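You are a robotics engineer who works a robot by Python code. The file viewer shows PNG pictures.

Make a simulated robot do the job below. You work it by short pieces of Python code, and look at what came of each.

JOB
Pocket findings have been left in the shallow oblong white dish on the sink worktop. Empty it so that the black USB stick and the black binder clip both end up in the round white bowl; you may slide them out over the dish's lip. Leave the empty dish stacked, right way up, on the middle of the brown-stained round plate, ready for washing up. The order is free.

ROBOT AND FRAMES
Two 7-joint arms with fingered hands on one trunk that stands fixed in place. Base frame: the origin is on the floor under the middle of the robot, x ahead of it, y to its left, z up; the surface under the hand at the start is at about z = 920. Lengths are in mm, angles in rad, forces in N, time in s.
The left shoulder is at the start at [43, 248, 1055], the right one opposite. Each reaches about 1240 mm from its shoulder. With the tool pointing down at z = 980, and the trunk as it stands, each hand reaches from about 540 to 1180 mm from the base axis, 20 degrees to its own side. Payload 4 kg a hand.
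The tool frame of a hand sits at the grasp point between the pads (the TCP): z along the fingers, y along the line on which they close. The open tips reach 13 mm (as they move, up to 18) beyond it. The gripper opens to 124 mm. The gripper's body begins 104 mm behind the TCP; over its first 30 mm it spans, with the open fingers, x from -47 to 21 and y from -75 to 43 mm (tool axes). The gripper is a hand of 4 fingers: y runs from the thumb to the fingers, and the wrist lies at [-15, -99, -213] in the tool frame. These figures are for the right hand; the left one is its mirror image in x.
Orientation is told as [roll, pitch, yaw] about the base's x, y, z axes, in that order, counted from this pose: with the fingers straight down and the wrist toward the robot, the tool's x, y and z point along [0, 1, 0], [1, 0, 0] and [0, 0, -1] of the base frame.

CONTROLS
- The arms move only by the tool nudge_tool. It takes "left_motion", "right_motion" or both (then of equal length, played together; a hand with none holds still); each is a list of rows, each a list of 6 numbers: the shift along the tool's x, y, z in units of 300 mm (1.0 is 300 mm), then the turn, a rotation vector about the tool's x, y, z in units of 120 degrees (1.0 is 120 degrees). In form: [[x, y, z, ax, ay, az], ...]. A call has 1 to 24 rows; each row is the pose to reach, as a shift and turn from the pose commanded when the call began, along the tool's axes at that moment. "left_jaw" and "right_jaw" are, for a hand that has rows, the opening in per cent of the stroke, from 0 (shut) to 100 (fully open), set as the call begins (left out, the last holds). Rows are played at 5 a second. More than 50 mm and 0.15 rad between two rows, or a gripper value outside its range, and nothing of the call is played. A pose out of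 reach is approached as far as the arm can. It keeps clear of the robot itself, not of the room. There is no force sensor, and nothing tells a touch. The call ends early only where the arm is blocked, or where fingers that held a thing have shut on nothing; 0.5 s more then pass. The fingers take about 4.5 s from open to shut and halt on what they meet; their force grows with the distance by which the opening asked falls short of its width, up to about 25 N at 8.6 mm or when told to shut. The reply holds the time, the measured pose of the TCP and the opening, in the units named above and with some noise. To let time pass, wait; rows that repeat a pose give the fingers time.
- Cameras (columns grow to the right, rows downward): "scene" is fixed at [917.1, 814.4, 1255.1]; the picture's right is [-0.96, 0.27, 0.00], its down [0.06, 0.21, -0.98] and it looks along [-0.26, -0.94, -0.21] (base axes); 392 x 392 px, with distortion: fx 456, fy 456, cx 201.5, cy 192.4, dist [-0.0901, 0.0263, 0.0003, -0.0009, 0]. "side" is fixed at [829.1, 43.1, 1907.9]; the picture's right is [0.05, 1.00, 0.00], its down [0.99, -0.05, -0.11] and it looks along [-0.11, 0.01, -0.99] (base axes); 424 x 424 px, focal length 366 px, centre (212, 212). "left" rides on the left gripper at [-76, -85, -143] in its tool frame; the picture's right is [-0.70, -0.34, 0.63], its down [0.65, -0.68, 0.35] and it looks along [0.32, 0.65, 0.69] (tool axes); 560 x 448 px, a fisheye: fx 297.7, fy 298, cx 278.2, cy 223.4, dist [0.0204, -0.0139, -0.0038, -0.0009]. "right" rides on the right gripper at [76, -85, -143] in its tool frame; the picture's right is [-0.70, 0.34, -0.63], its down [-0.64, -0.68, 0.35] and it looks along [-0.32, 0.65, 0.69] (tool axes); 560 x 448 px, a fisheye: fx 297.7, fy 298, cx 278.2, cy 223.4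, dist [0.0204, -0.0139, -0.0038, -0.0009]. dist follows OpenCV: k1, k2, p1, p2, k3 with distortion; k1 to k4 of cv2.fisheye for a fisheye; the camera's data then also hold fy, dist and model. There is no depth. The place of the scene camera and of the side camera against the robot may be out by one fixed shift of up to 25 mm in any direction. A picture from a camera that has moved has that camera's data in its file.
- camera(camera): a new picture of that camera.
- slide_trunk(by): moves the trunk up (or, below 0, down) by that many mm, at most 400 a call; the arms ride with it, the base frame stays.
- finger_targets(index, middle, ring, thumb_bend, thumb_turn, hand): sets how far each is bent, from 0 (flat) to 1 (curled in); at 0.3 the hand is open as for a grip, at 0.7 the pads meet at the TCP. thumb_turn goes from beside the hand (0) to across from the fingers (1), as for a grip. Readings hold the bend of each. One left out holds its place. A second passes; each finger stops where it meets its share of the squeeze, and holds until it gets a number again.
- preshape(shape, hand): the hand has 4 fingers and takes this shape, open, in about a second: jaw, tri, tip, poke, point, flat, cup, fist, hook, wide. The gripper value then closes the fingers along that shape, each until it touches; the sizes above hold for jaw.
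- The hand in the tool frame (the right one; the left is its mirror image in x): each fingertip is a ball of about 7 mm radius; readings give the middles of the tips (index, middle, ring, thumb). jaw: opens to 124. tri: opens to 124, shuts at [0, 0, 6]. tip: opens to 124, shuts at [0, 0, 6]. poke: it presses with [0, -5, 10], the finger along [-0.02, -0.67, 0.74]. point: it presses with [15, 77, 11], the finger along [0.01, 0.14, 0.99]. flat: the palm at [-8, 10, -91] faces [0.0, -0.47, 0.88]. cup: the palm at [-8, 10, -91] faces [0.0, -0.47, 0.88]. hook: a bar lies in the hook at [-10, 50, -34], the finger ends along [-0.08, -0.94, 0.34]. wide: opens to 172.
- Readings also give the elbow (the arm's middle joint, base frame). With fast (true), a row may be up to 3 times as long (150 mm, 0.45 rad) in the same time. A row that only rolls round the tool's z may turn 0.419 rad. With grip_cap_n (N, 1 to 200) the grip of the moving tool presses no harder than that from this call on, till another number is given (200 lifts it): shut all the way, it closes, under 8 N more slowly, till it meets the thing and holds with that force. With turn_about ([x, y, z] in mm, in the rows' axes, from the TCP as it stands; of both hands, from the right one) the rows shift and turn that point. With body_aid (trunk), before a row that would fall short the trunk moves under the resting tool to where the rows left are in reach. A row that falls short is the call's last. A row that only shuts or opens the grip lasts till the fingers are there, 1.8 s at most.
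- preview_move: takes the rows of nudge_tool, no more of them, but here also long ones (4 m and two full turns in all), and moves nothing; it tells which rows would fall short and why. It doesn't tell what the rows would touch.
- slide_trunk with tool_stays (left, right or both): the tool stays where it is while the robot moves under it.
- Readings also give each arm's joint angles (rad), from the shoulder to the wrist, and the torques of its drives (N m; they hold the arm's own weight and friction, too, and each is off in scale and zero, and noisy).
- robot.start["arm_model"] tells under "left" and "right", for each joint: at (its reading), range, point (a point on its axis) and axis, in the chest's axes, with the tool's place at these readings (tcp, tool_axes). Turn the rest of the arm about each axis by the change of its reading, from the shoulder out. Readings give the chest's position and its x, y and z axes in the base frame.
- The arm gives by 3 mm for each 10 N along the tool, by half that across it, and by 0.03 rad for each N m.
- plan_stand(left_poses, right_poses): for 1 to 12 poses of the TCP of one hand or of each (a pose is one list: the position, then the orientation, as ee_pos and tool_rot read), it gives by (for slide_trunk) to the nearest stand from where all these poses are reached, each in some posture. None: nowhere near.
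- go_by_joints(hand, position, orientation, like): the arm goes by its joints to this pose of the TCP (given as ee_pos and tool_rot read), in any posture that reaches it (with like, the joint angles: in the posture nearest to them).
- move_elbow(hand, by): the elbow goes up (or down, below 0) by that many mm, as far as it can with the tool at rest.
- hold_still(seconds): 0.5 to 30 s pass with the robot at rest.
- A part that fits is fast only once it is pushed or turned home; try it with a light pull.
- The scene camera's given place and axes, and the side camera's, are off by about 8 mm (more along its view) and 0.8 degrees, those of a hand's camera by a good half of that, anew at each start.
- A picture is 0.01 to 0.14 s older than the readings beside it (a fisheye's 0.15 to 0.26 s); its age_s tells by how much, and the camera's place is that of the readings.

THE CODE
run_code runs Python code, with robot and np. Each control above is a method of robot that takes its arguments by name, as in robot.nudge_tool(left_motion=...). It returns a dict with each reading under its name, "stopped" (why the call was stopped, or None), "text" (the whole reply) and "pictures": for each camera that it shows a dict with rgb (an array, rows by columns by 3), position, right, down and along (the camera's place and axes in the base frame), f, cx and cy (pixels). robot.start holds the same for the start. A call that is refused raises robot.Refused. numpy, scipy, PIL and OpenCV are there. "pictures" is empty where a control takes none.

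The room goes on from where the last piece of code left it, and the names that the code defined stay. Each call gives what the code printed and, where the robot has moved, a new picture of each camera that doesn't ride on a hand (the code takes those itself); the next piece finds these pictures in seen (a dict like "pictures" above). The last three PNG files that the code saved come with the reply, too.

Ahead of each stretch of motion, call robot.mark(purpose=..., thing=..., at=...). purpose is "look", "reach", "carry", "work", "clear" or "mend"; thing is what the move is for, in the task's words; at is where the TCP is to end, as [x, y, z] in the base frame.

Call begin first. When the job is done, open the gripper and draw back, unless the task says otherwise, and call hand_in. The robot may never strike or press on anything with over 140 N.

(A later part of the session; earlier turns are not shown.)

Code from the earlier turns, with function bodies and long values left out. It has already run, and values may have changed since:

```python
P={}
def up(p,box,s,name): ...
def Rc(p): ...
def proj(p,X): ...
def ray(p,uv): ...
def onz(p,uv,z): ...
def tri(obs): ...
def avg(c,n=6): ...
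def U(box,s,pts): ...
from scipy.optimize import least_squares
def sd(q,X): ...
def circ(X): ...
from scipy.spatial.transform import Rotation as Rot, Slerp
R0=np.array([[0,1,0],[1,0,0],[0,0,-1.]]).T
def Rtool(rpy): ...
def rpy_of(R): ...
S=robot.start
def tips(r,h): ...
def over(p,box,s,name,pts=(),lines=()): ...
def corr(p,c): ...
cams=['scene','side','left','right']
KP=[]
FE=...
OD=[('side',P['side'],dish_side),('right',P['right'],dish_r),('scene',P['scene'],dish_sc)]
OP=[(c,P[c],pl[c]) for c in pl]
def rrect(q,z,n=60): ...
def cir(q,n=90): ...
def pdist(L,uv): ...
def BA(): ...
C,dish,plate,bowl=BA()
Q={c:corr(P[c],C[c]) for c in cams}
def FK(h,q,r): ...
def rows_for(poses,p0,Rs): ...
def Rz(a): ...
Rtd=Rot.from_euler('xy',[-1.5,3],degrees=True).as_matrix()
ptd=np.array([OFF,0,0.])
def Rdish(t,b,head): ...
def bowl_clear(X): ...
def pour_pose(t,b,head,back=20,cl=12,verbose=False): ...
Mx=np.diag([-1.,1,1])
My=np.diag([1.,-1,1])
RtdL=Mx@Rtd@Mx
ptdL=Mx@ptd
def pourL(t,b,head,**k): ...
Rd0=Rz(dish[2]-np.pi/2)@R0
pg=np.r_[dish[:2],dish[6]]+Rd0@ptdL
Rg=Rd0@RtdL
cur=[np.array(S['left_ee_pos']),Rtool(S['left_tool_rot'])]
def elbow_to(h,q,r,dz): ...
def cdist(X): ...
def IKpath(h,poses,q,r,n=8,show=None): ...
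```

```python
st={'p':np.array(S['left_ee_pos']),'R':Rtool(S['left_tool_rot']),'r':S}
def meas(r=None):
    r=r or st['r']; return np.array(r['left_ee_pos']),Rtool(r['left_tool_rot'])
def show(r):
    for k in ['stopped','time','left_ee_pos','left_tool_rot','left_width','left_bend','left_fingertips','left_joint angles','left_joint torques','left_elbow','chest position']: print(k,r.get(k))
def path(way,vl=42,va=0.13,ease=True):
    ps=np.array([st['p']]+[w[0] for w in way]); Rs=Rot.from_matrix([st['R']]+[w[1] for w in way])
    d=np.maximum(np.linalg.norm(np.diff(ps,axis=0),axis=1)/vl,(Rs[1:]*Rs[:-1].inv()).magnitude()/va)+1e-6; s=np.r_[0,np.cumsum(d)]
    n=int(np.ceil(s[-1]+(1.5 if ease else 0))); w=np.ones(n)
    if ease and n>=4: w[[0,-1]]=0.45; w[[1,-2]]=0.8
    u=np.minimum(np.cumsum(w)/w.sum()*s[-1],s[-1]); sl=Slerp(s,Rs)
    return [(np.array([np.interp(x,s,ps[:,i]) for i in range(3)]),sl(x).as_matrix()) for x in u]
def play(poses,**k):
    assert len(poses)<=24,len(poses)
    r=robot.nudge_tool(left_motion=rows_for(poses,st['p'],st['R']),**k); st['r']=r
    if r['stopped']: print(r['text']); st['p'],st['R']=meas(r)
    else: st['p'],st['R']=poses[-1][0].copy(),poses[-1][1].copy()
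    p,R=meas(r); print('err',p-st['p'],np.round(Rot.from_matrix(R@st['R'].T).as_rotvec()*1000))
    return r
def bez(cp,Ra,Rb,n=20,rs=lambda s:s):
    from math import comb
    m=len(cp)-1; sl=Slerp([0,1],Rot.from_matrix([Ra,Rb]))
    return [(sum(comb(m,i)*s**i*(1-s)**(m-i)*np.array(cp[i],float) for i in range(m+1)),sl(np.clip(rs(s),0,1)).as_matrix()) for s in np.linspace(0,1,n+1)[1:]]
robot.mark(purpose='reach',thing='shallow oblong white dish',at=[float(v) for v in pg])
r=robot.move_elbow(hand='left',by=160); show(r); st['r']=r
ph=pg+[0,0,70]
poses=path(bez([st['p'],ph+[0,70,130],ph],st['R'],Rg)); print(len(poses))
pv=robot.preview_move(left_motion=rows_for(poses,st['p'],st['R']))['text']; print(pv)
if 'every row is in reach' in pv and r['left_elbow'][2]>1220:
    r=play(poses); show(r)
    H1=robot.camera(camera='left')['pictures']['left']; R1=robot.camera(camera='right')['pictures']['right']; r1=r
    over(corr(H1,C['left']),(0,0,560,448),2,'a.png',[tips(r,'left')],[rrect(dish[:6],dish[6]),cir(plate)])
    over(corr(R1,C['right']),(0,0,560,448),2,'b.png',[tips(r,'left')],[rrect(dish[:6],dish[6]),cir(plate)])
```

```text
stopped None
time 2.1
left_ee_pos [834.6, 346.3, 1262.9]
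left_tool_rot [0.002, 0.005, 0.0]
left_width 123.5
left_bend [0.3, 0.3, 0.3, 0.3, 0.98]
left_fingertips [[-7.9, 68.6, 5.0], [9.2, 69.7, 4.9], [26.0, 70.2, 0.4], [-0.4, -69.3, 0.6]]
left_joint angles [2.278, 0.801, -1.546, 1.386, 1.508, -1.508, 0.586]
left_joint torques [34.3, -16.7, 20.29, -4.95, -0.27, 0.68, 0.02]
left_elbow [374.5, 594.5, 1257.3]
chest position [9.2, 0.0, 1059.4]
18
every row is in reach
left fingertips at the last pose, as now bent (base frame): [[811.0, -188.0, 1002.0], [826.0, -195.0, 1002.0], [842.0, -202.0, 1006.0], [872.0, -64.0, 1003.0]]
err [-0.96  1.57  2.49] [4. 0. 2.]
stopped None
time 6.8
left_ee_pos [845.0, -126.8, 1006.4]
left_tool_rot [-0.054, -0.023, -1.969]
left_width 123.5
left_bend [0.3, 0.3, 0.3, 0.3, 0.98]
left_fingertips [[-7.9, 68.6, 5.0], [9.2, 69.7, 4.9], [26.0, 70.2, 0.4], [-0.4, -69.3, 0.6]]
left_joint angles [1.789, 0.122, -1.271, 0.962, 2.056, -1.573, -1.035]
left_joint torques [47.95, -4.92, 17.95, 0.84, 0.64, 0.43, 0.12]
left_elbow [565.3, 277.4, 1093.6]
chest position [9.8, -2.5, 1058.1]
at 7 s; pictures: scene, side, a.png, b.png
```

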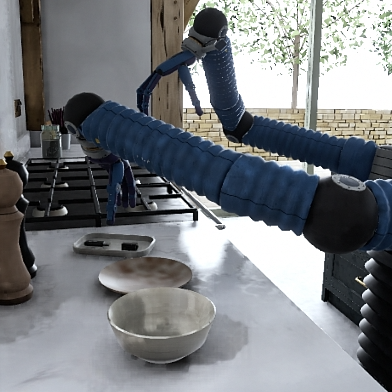

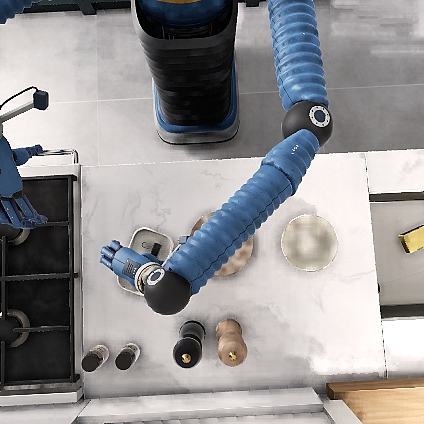

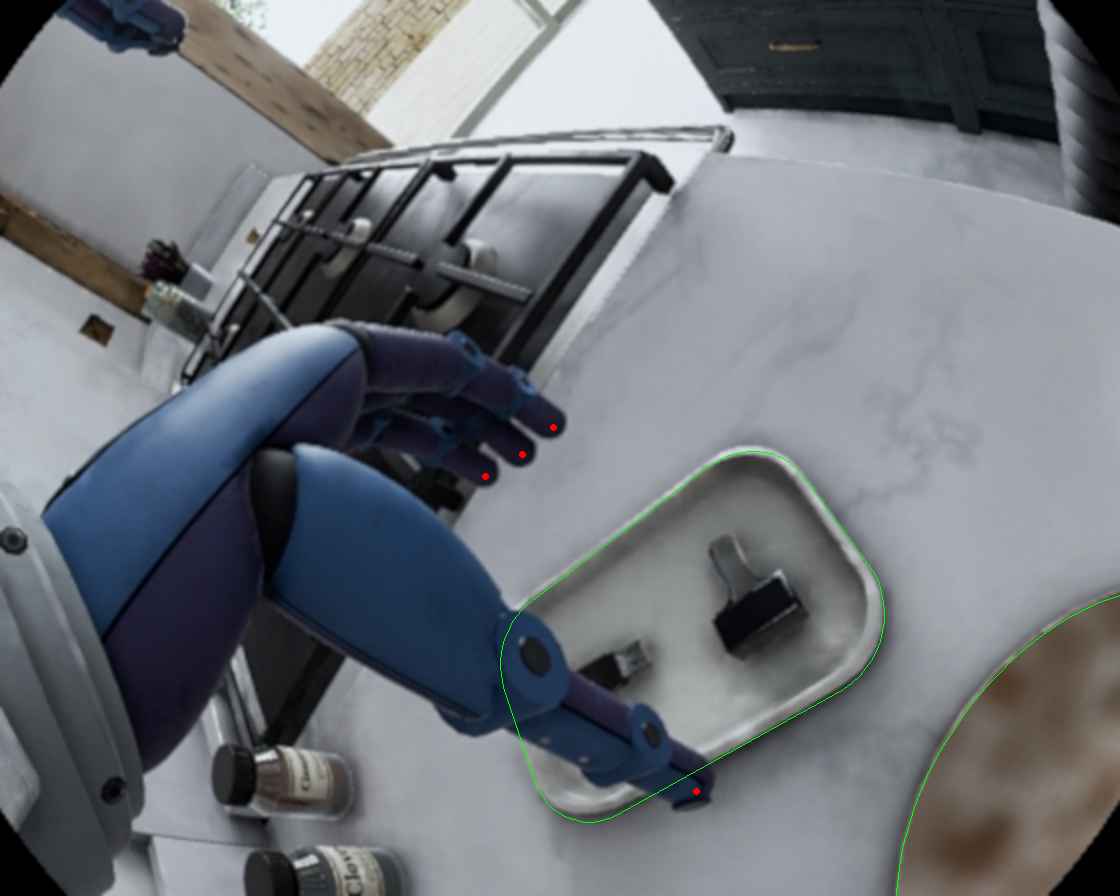

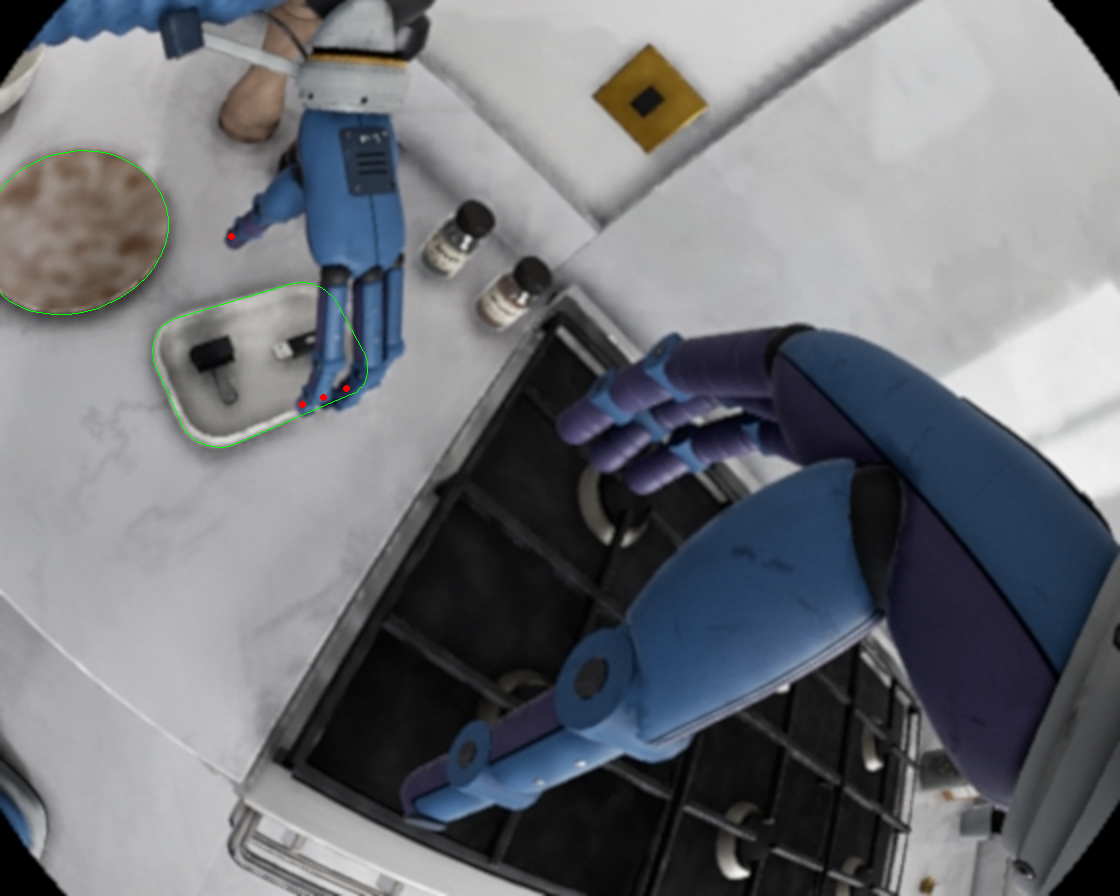

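```python
SC1=seen['scene']
up(H1,(240,190,460,420),5,'a.png'); up(SC1,(65,170,165,270),10,'b.png'); up(R1,(60,90,220,240),6,'c.png')
print(H1['position'],H1['along'],Rtool(r1['left_tool_rot']).T@(H1['position']-r1['left_ee_pos']),Rtool(S['left_tool_rot']).T@(P['left']['position']-S['left_ee_pos']))
```

```text
[ 815.5  -19.  1150. ] [-0.   -0.72 -0.69] [ -76.75  -84.6  -141.65] [ -76.5   -86.77 -141.85]
at 7 s; pictures: a.png, b.png, c.png
```

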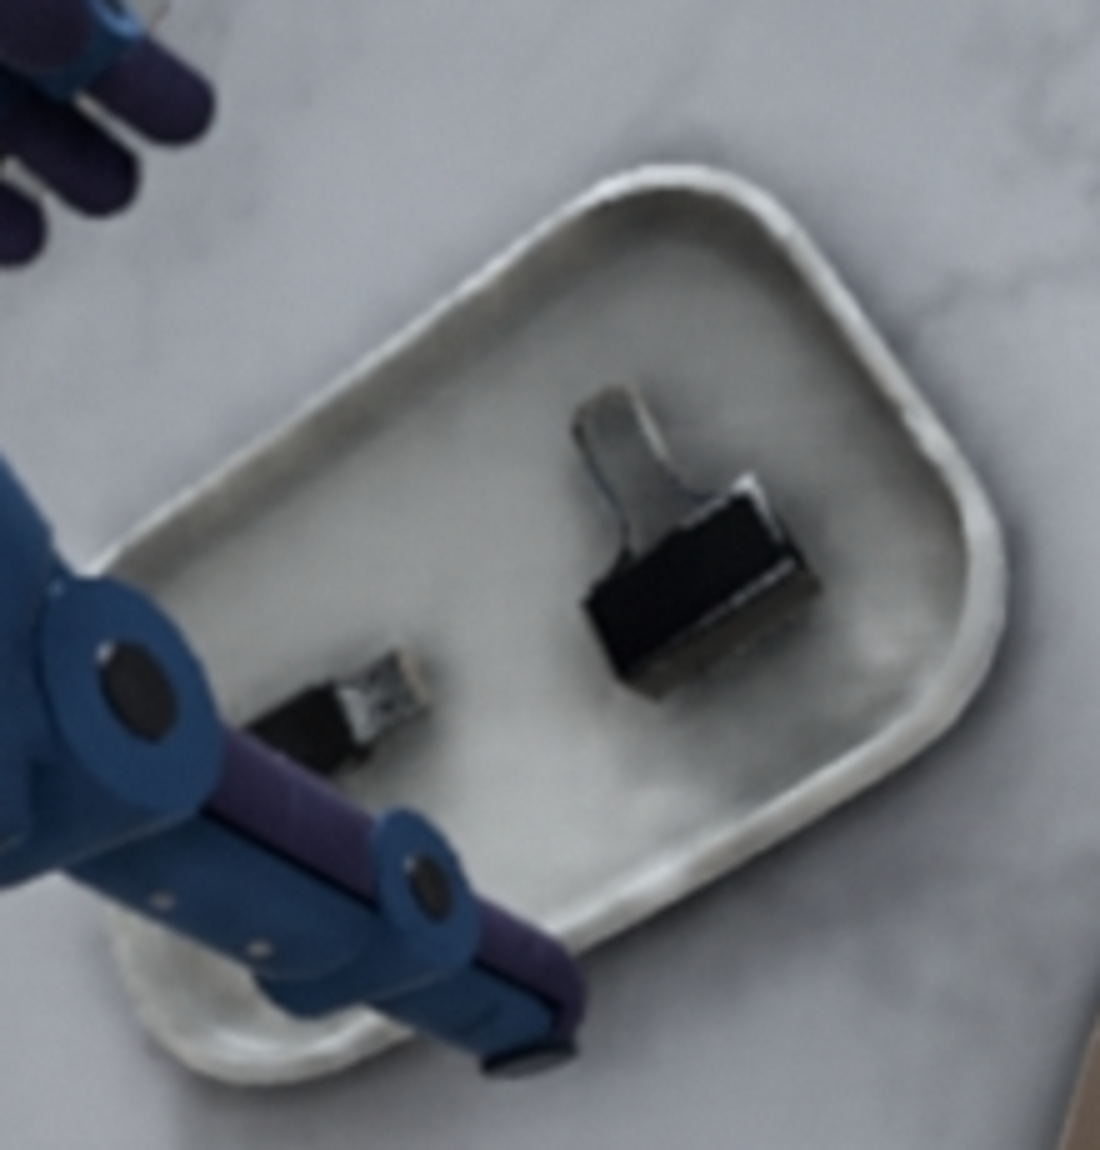

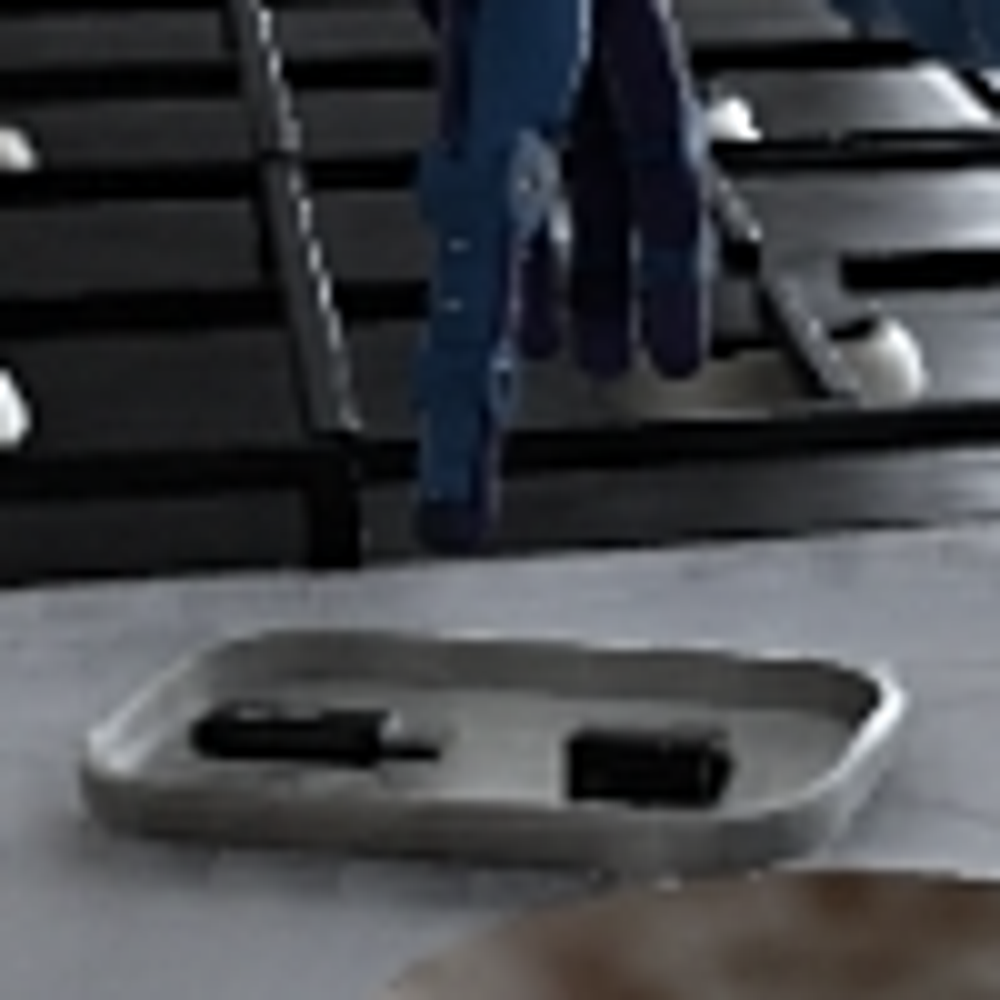

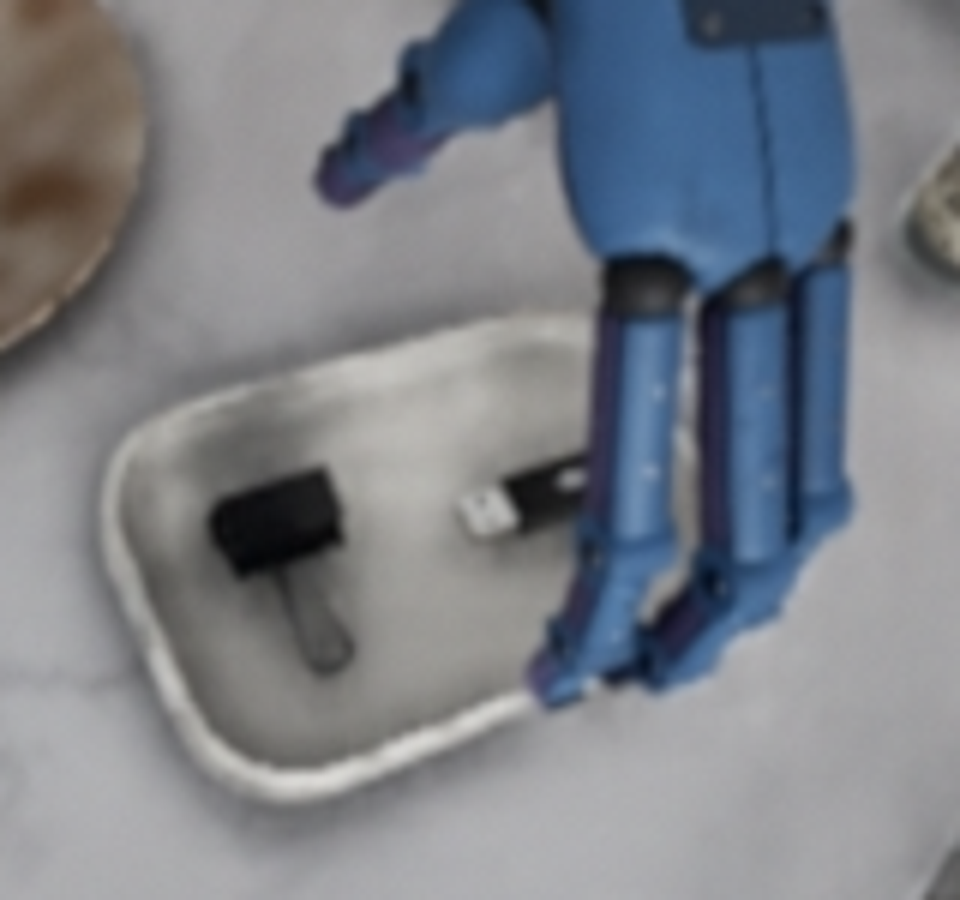

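```python
T1=tips(r1,'left')
for X,uv in zip(T1[:3],U((240,190),5,[(174,104),(99,175),(6,227)])): KP.append(('left',H1,X,uv,1.5))
for X,uv in zip(T1[[0,1,3]],U((65,170),10,[(677,350),(604,350),(455,515)])): KP.append(('scene',SC1,X,uv,0.7))
for X,uv in zip(T1[[0,3]],U((60,90),6,[(560,678),(343,180)])): KP.append(('right',R1,X,uv,0.8))
OD.append(('left',H1,U((240,190),5,[(100,555),(250,450),(400,335),(540,222),(620,172),(690,164),(770,197),(860,315),(950,435),(1000,520),(1005,600),(965,710),(850,795),(720,873),(600,944),(380,1050),(270,1084),(170,1050),(115,965)])))
OP.append(('left',H1,U((0,0),2,[(1110,596),(1050,627),(1000,671),(950,738),(915,810),(898,880)])))
FE.append([('left',H1,U((240,190),5,[(380,697)])[0]),('right',R1,U((60,90),6,[(488,512)])[0]),('scene',SC1,U((65,170),10,[(413,735)])[0])])
C,dish,plate,bowl=BA(); Q={c:corr(P[c],C[c]) for c in cams}
over(corr(H1,C['left']),(240,190,460,420),5,'a.png',[T1],[rrect(dish[:6],dish[6]),rrect(dish[:6]-[0,0,0,6,6,6],dish[6]-11)])
over(corr(SC1,C['scene']),(65,170,165,270),10,'b.png',[T1],[rrect(dish[:6],dish[6]),rrect(dish[:6]-[0,0,0,3,3,3],920)])
```

```text
rms 0.6371033192527795
scene [ -8.93  -4.59 -22.32  -6.49   3.07 -15.35]
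side [ 4.4  18.67  4.47 -1.96 -3.14 -2.27]
left [-1.81 -0.38 -4.58 -0.34 -7.24 -7.25]
right [ 0.85 -3.06 -1.11 -0.91 -8.43 -1.65]
dish [ 858.68 -133.09   -0.41   85.35   56.49   32.43  935.62] -0.411 [0.5  0.61 0.01 0.42 0.28 0.93 0.86]
plate [819.74  67.23 939.66  84.42] [0.55 0.61 1.08 0.32]
bowl [831.3  288.23 979.36  71.69] [0.76 0.79 1.46 0.37]
[[ 890.73   71.05  937.06]
 [ 805.66  130.54  938.27]
 [ 852.63  123.65  935.41]
 [ 828.56 -102.19  937.84]
 [ 906.46 -152.35  934.05]
 [ 874.93 -139.98  932.61]]
at 7 s; pictures: a.png, b.png
```

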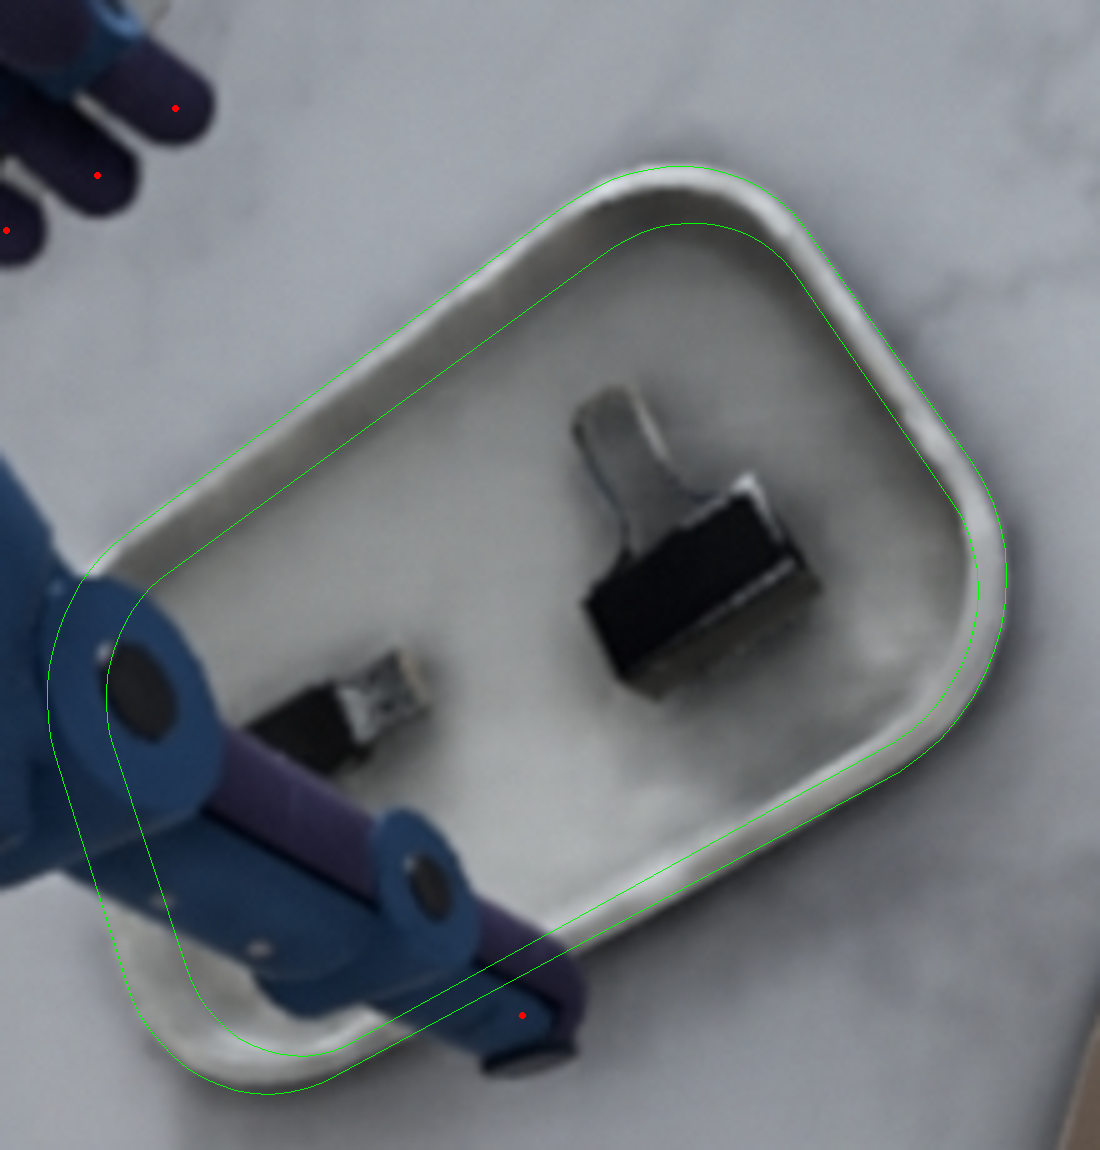

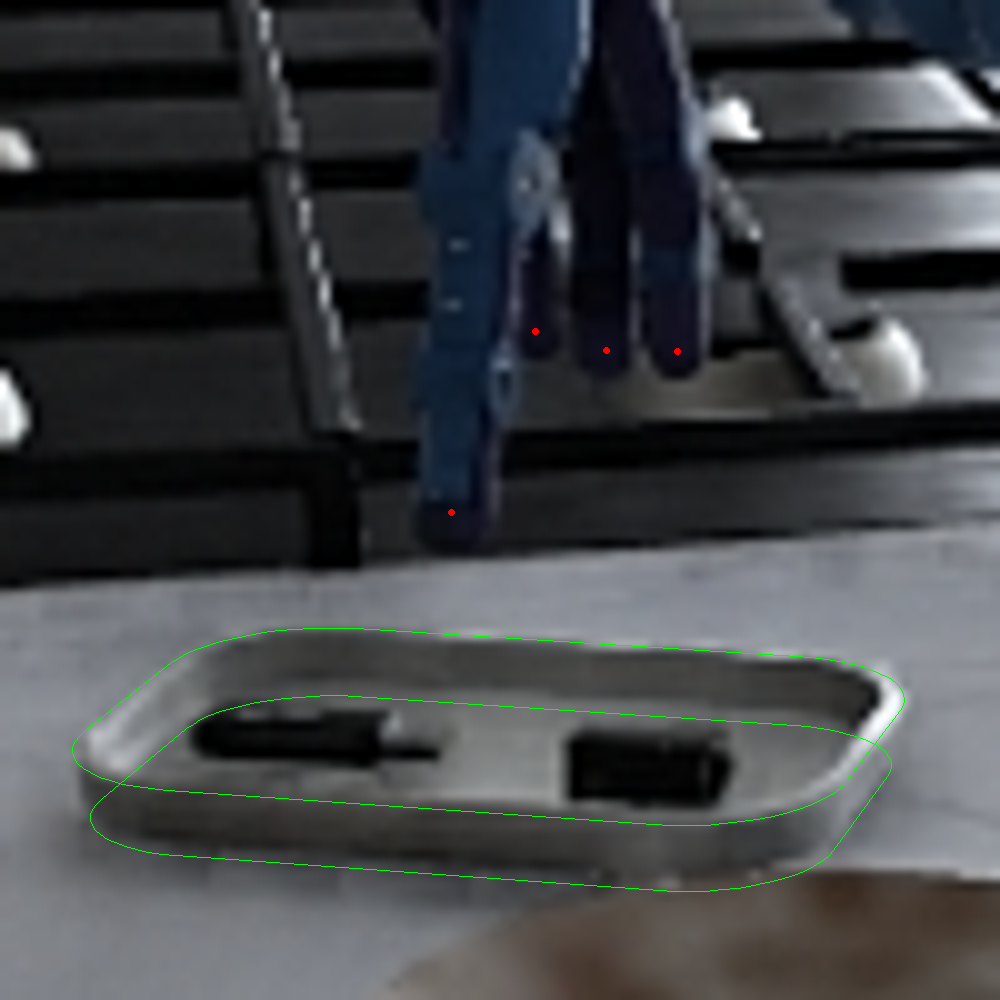

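```python
Rd0=Rz(dish[2]+0.003-np.pi/2)@R0
pg=np.r_[dish[:2],935.0]+Rd0@(ptdL+[0,-0.7,0]); Rg=Rd0@RtdL
bias=np.array([-0.8,1.3,2.2])
robot.mark(purpose='reach',thing='shallow oblong white dish',at=[float(v) for v in pg])
r=play(path([(pg-bias+[0,0,35],Rg),(pg-bias,Rg)],vl=16)); show(r); print(pg); print(tips(r,'left'))
def look():
    global H,RR,SC,SD
    H=corr(robot.camera(camera='left')['pictures']['left'],C['left']); RR=corr(robot.camera(camera='right')['pictures']['right'],C['right'])
    SC=corr(robot.camera(camera='scene')['pictures']['scene'],C['scene']); SD=corr(robot.camera(camera='side')['pictures']['side'],C['side'])
look()
over(H,(170,120,470,440),4,'a.png',[tips(r,'left')],[rrect(dish[:6],dish[6])]); over(SC,(65,190,165,270),10,'b.png'); over(RR,(60,110,220,250),6,'c.png')
```

```text
err [-0.79  0.7   1.4 ] [ 5. -1. -1.]
stopped None
time 8.4
left_ee_pos [845.2, -127.1, 934.2]
left_tool_rot [-0.053, -0.021, -1.978]
left_width 123.5
left_bend [0.3, 0.3, 0.3, 0.3, 0.98]
left_fingertips [[-7.9, 68.6, 5.0], [9.2, 69.7, 4.9], [26.0, 70.2, 0.4], [-0.4, -69.3, 0.6]]
left_joint angles [1.712, 0.143, -1.297, 1.005, 2.023, -1.518, -1.068]
left_joint torques [49.09, -4.98, 19.5, 1.8, 0.74, 0.2, -0.12]
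left_elbow [562.2, 288.3, 1054.9]
chest position [10.9, -2.6, 1059.0]
[ 845.19 -126.5   935.  ]
[[ 810.51 -186.94  931.07]
 [ 825.75 -194.73  930.28]
 [ 841.21 -201.85  933.9 ]
 [ 872.24  -63.32  932.17]]
at 8 s; pictures: scene, side, a.png, b.png, c.png
```

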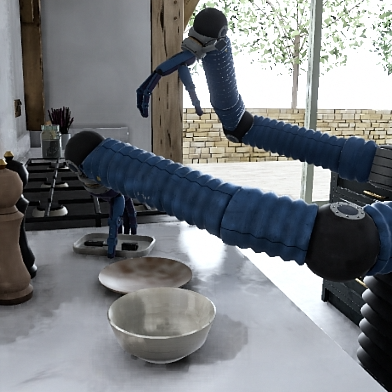

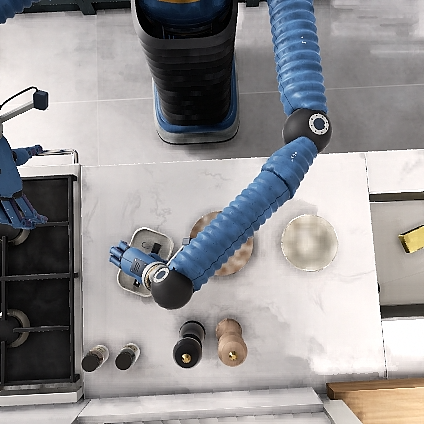

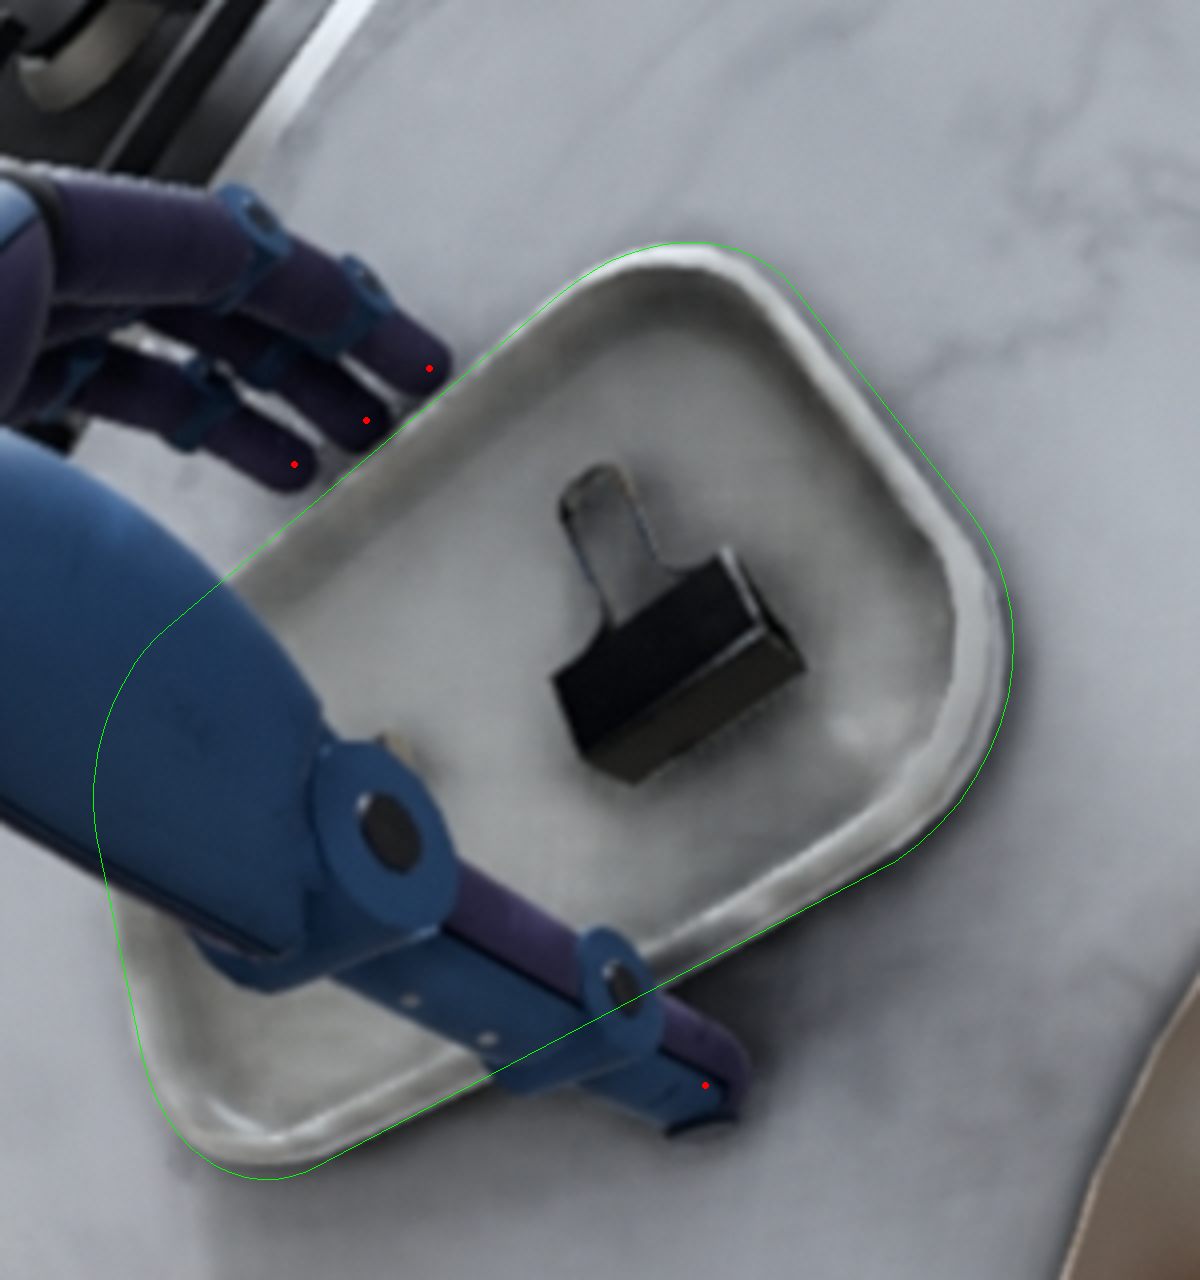

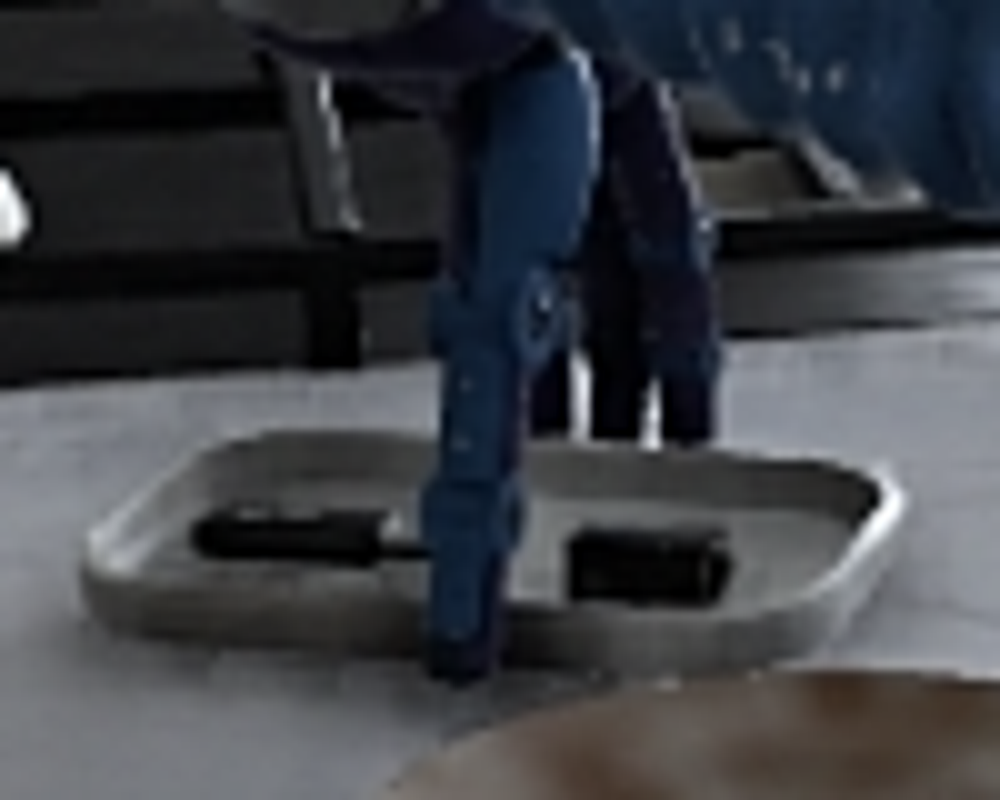

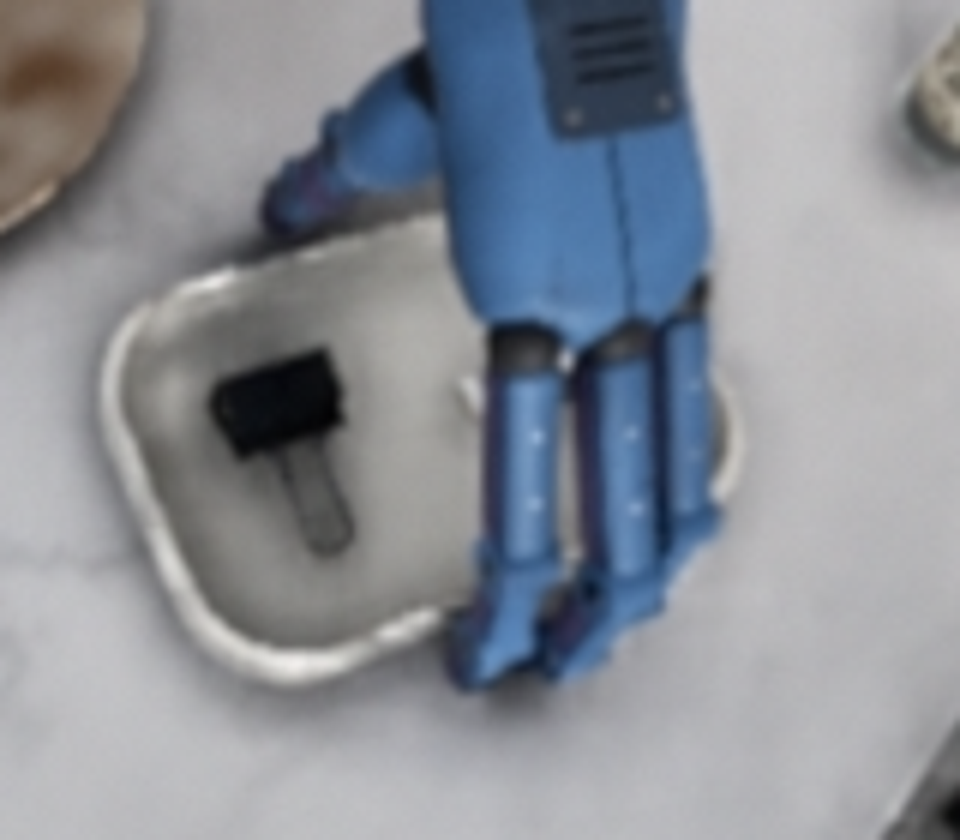

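```python
H2,r2=H,r
p=st['p']-[0,0,1.0]
r=play([(p,Rg)]*4,left_jaw=78); show(r); print(r['text'][:300]); print(tips(r,'left'))
look()
over(H,(170,120,470,440),4,'a.png',[tips(r,'left')],[rrect(dish[:6],dish[6])]); over(SC,(65,190,165,270),10,'b.png'); over(RR,(60,110,220,250),6,'c.png')
```

```text
err [0.41 2.3  2.1 ] [ 7. -2.  1.]
stopped None
time 9.6
left_ee_pos [846.4, -125.5, 933.9]
left_tool_rot [-0.053, -0.019, -1.976]
left_width 106.6
left_bend [0.35, 0.35, 0.35, 0.09, 0.99]
left_fingertips [[-7.7, 60.7, 4.8], [8.7, 61.2, 5.5], [26.3, 61.7, -0.2], [-0.6, -59.6, 3.9]]
left_joint angles [1.712, 0.143, -1.299, 1.005, 2.019, -1.518, -1.068]
left_joint torques [47.35, -8.36, 17.86, 2.07, 0.91, 0.5, -0.14]
left_elbow [563.0, 290.2, 1053.9]
chest position [10.8, -2.4, 1059.1]
time: 9.6
left_ee_pos: [846.4, -125.5, 933.9]
left_tool_rot: [-0.053, -0.019, -1.976]
left_width: 106.6
left_shape: jaw
left_bend: [0.35, 0.35, 0.35, 0.09, 0.99]
left_fingertips: [[-7.7, 60.7, 4.8], [8.7, 61.2, 5.5], [26.3, 61.7, -0.2], [-0.6, -59.6, 3.9]]
left_joint angles: [1.712, 0.143, -1.299, 1
[[ 815.14 -178.22  930.67]
 [ 829.95 -185.15  929.11]
 [ 846.22 -192.57  933.88]
 [ 869.12  -70.49  928.91]]
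at 10 s; pictures: scene, side, a.png, b.png, c.png
```

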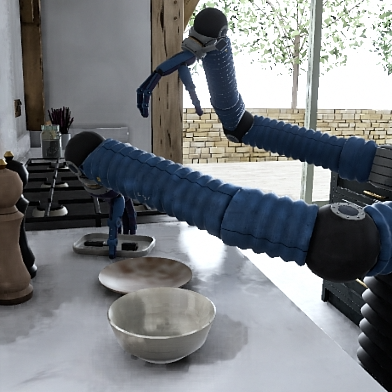

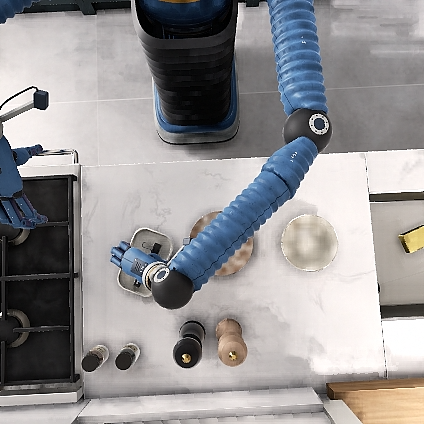

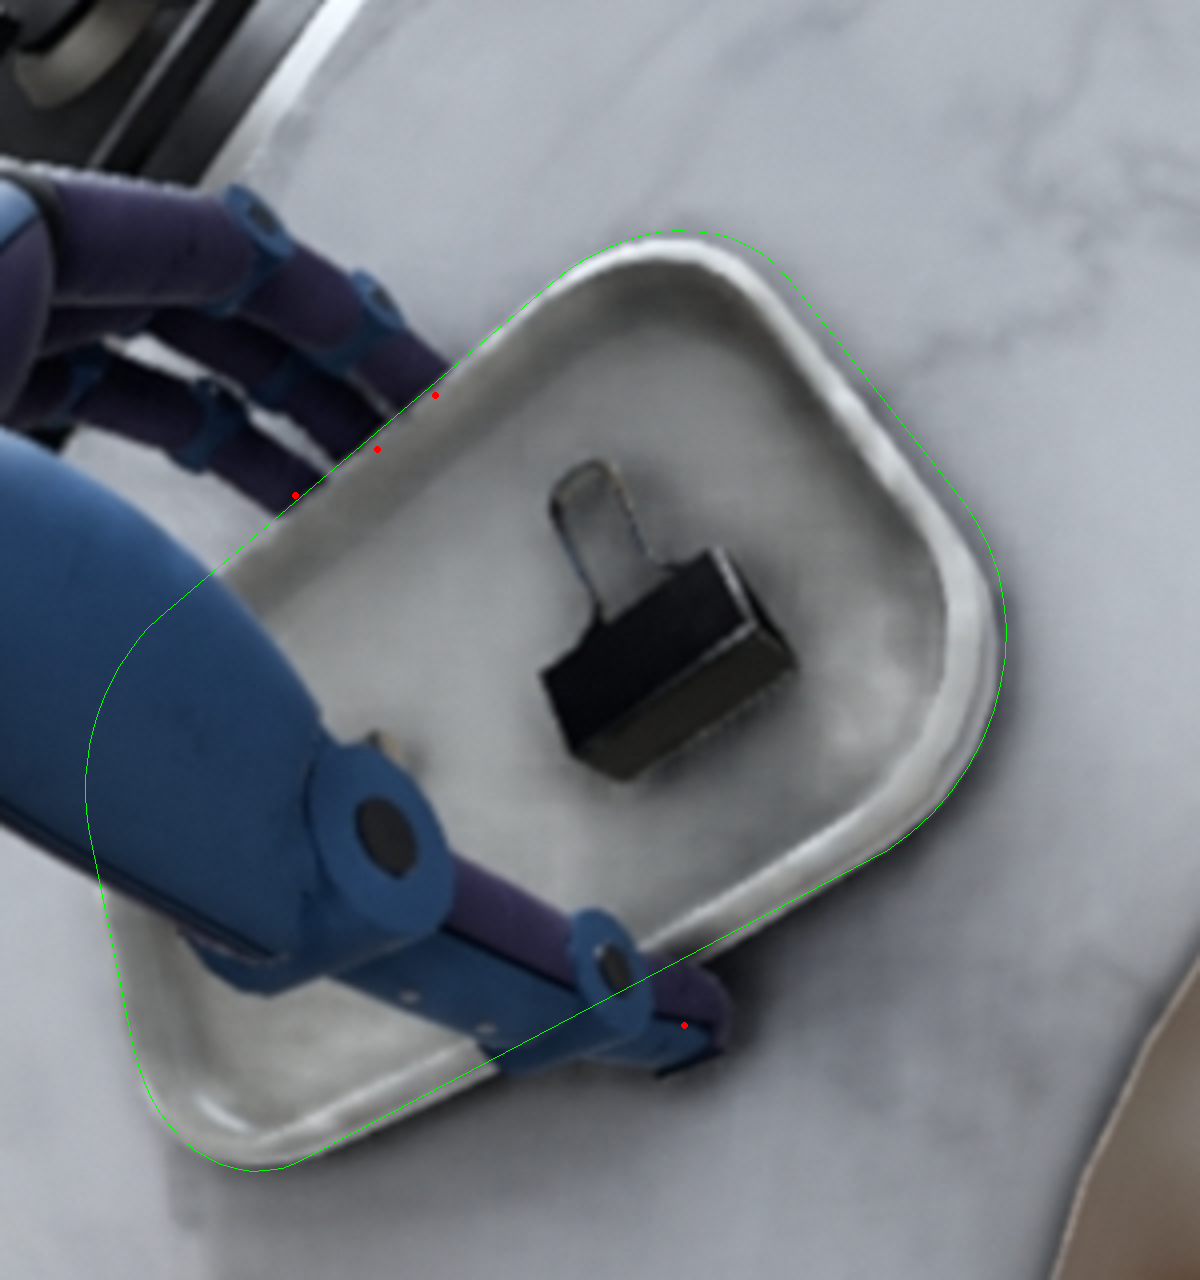

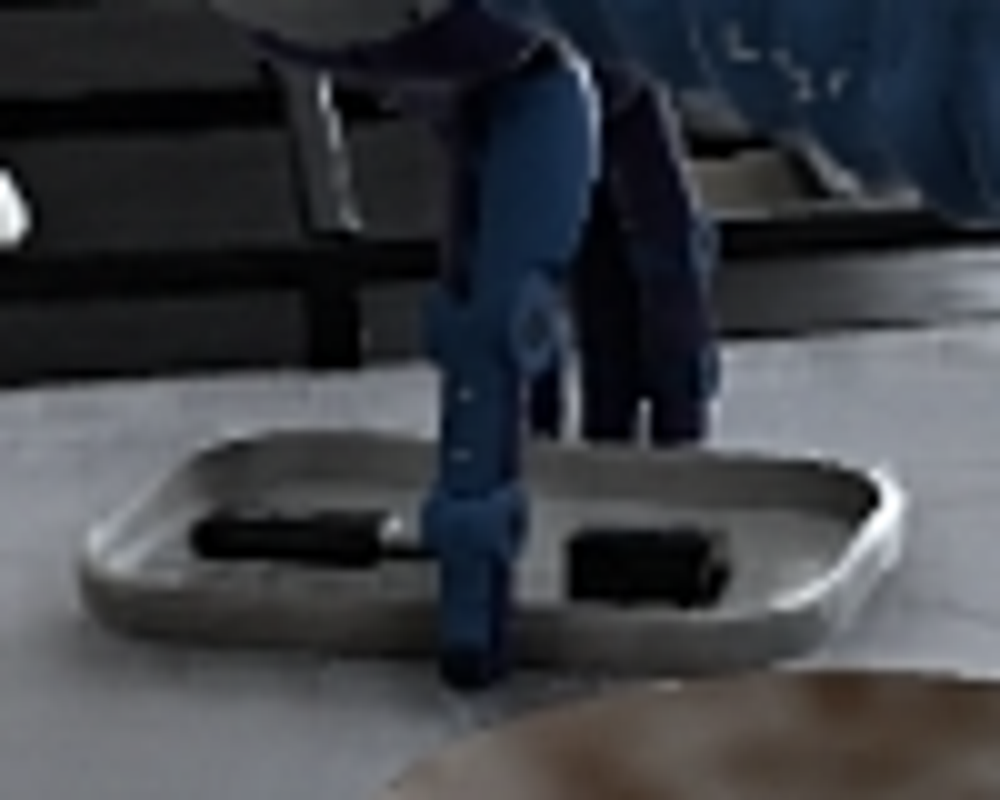

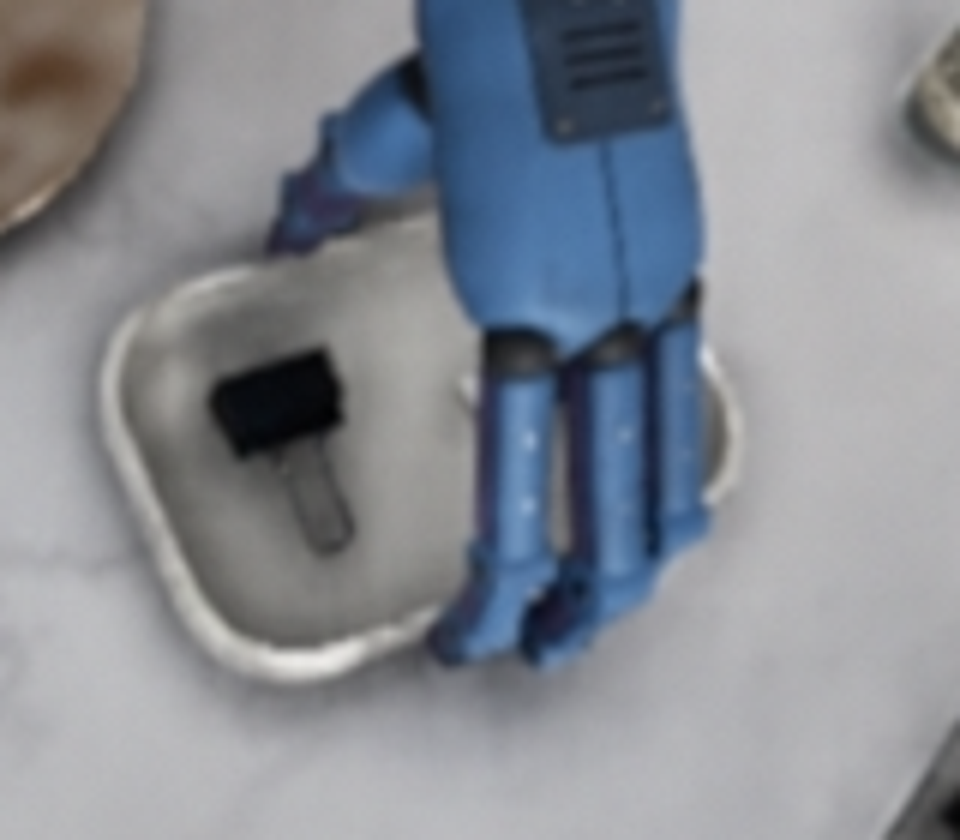

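```python
H3,r3=H,r
pp,RP=pourL(0,12,-55)
robot.mark(purpose='carry',thing='shallow oblong white dish',at=[float(v) for v in pp])
r=play(path([(st['p']+[0,0,45],Rg)],vl=16)); show(r)
look()
over(H,(170,120,470,440),4,'a.png'); over(SC,(65,170,165,270),10,'b.png')
```

```text
err [-0.19  0.6   1.9 ] [ 5. -1. -1.]
stopped None
time 11.0
left_ee_pos [845.8, -127.2, 978.7]
left_tool_rot [-0.053, -0.021, -1.978]
left_width 107.7
left_bend [0.35, 0.35, 0.35, 0.12, 0.99]
left_fingertips [[-7.7, 60.7, 4.8], [9.2, 61.5, 5.1], [26.3, 61.7, -0.2], [-0.1, -59.5, 5.5]]
left_joint angles [1.759, 0.133, -1.285, 0.981, 2.047, -1.555, -1.051]
left_joint torques [50.3, -6.81, 19.91, 1.66, 1.05, 0.17, -0.18]
left_elbow [561.5, 282.8, 1080.4]
chest position [11.0, -2.7, 1059.0]
at 11 s; pictures: scene, side, a.png, b.png
```

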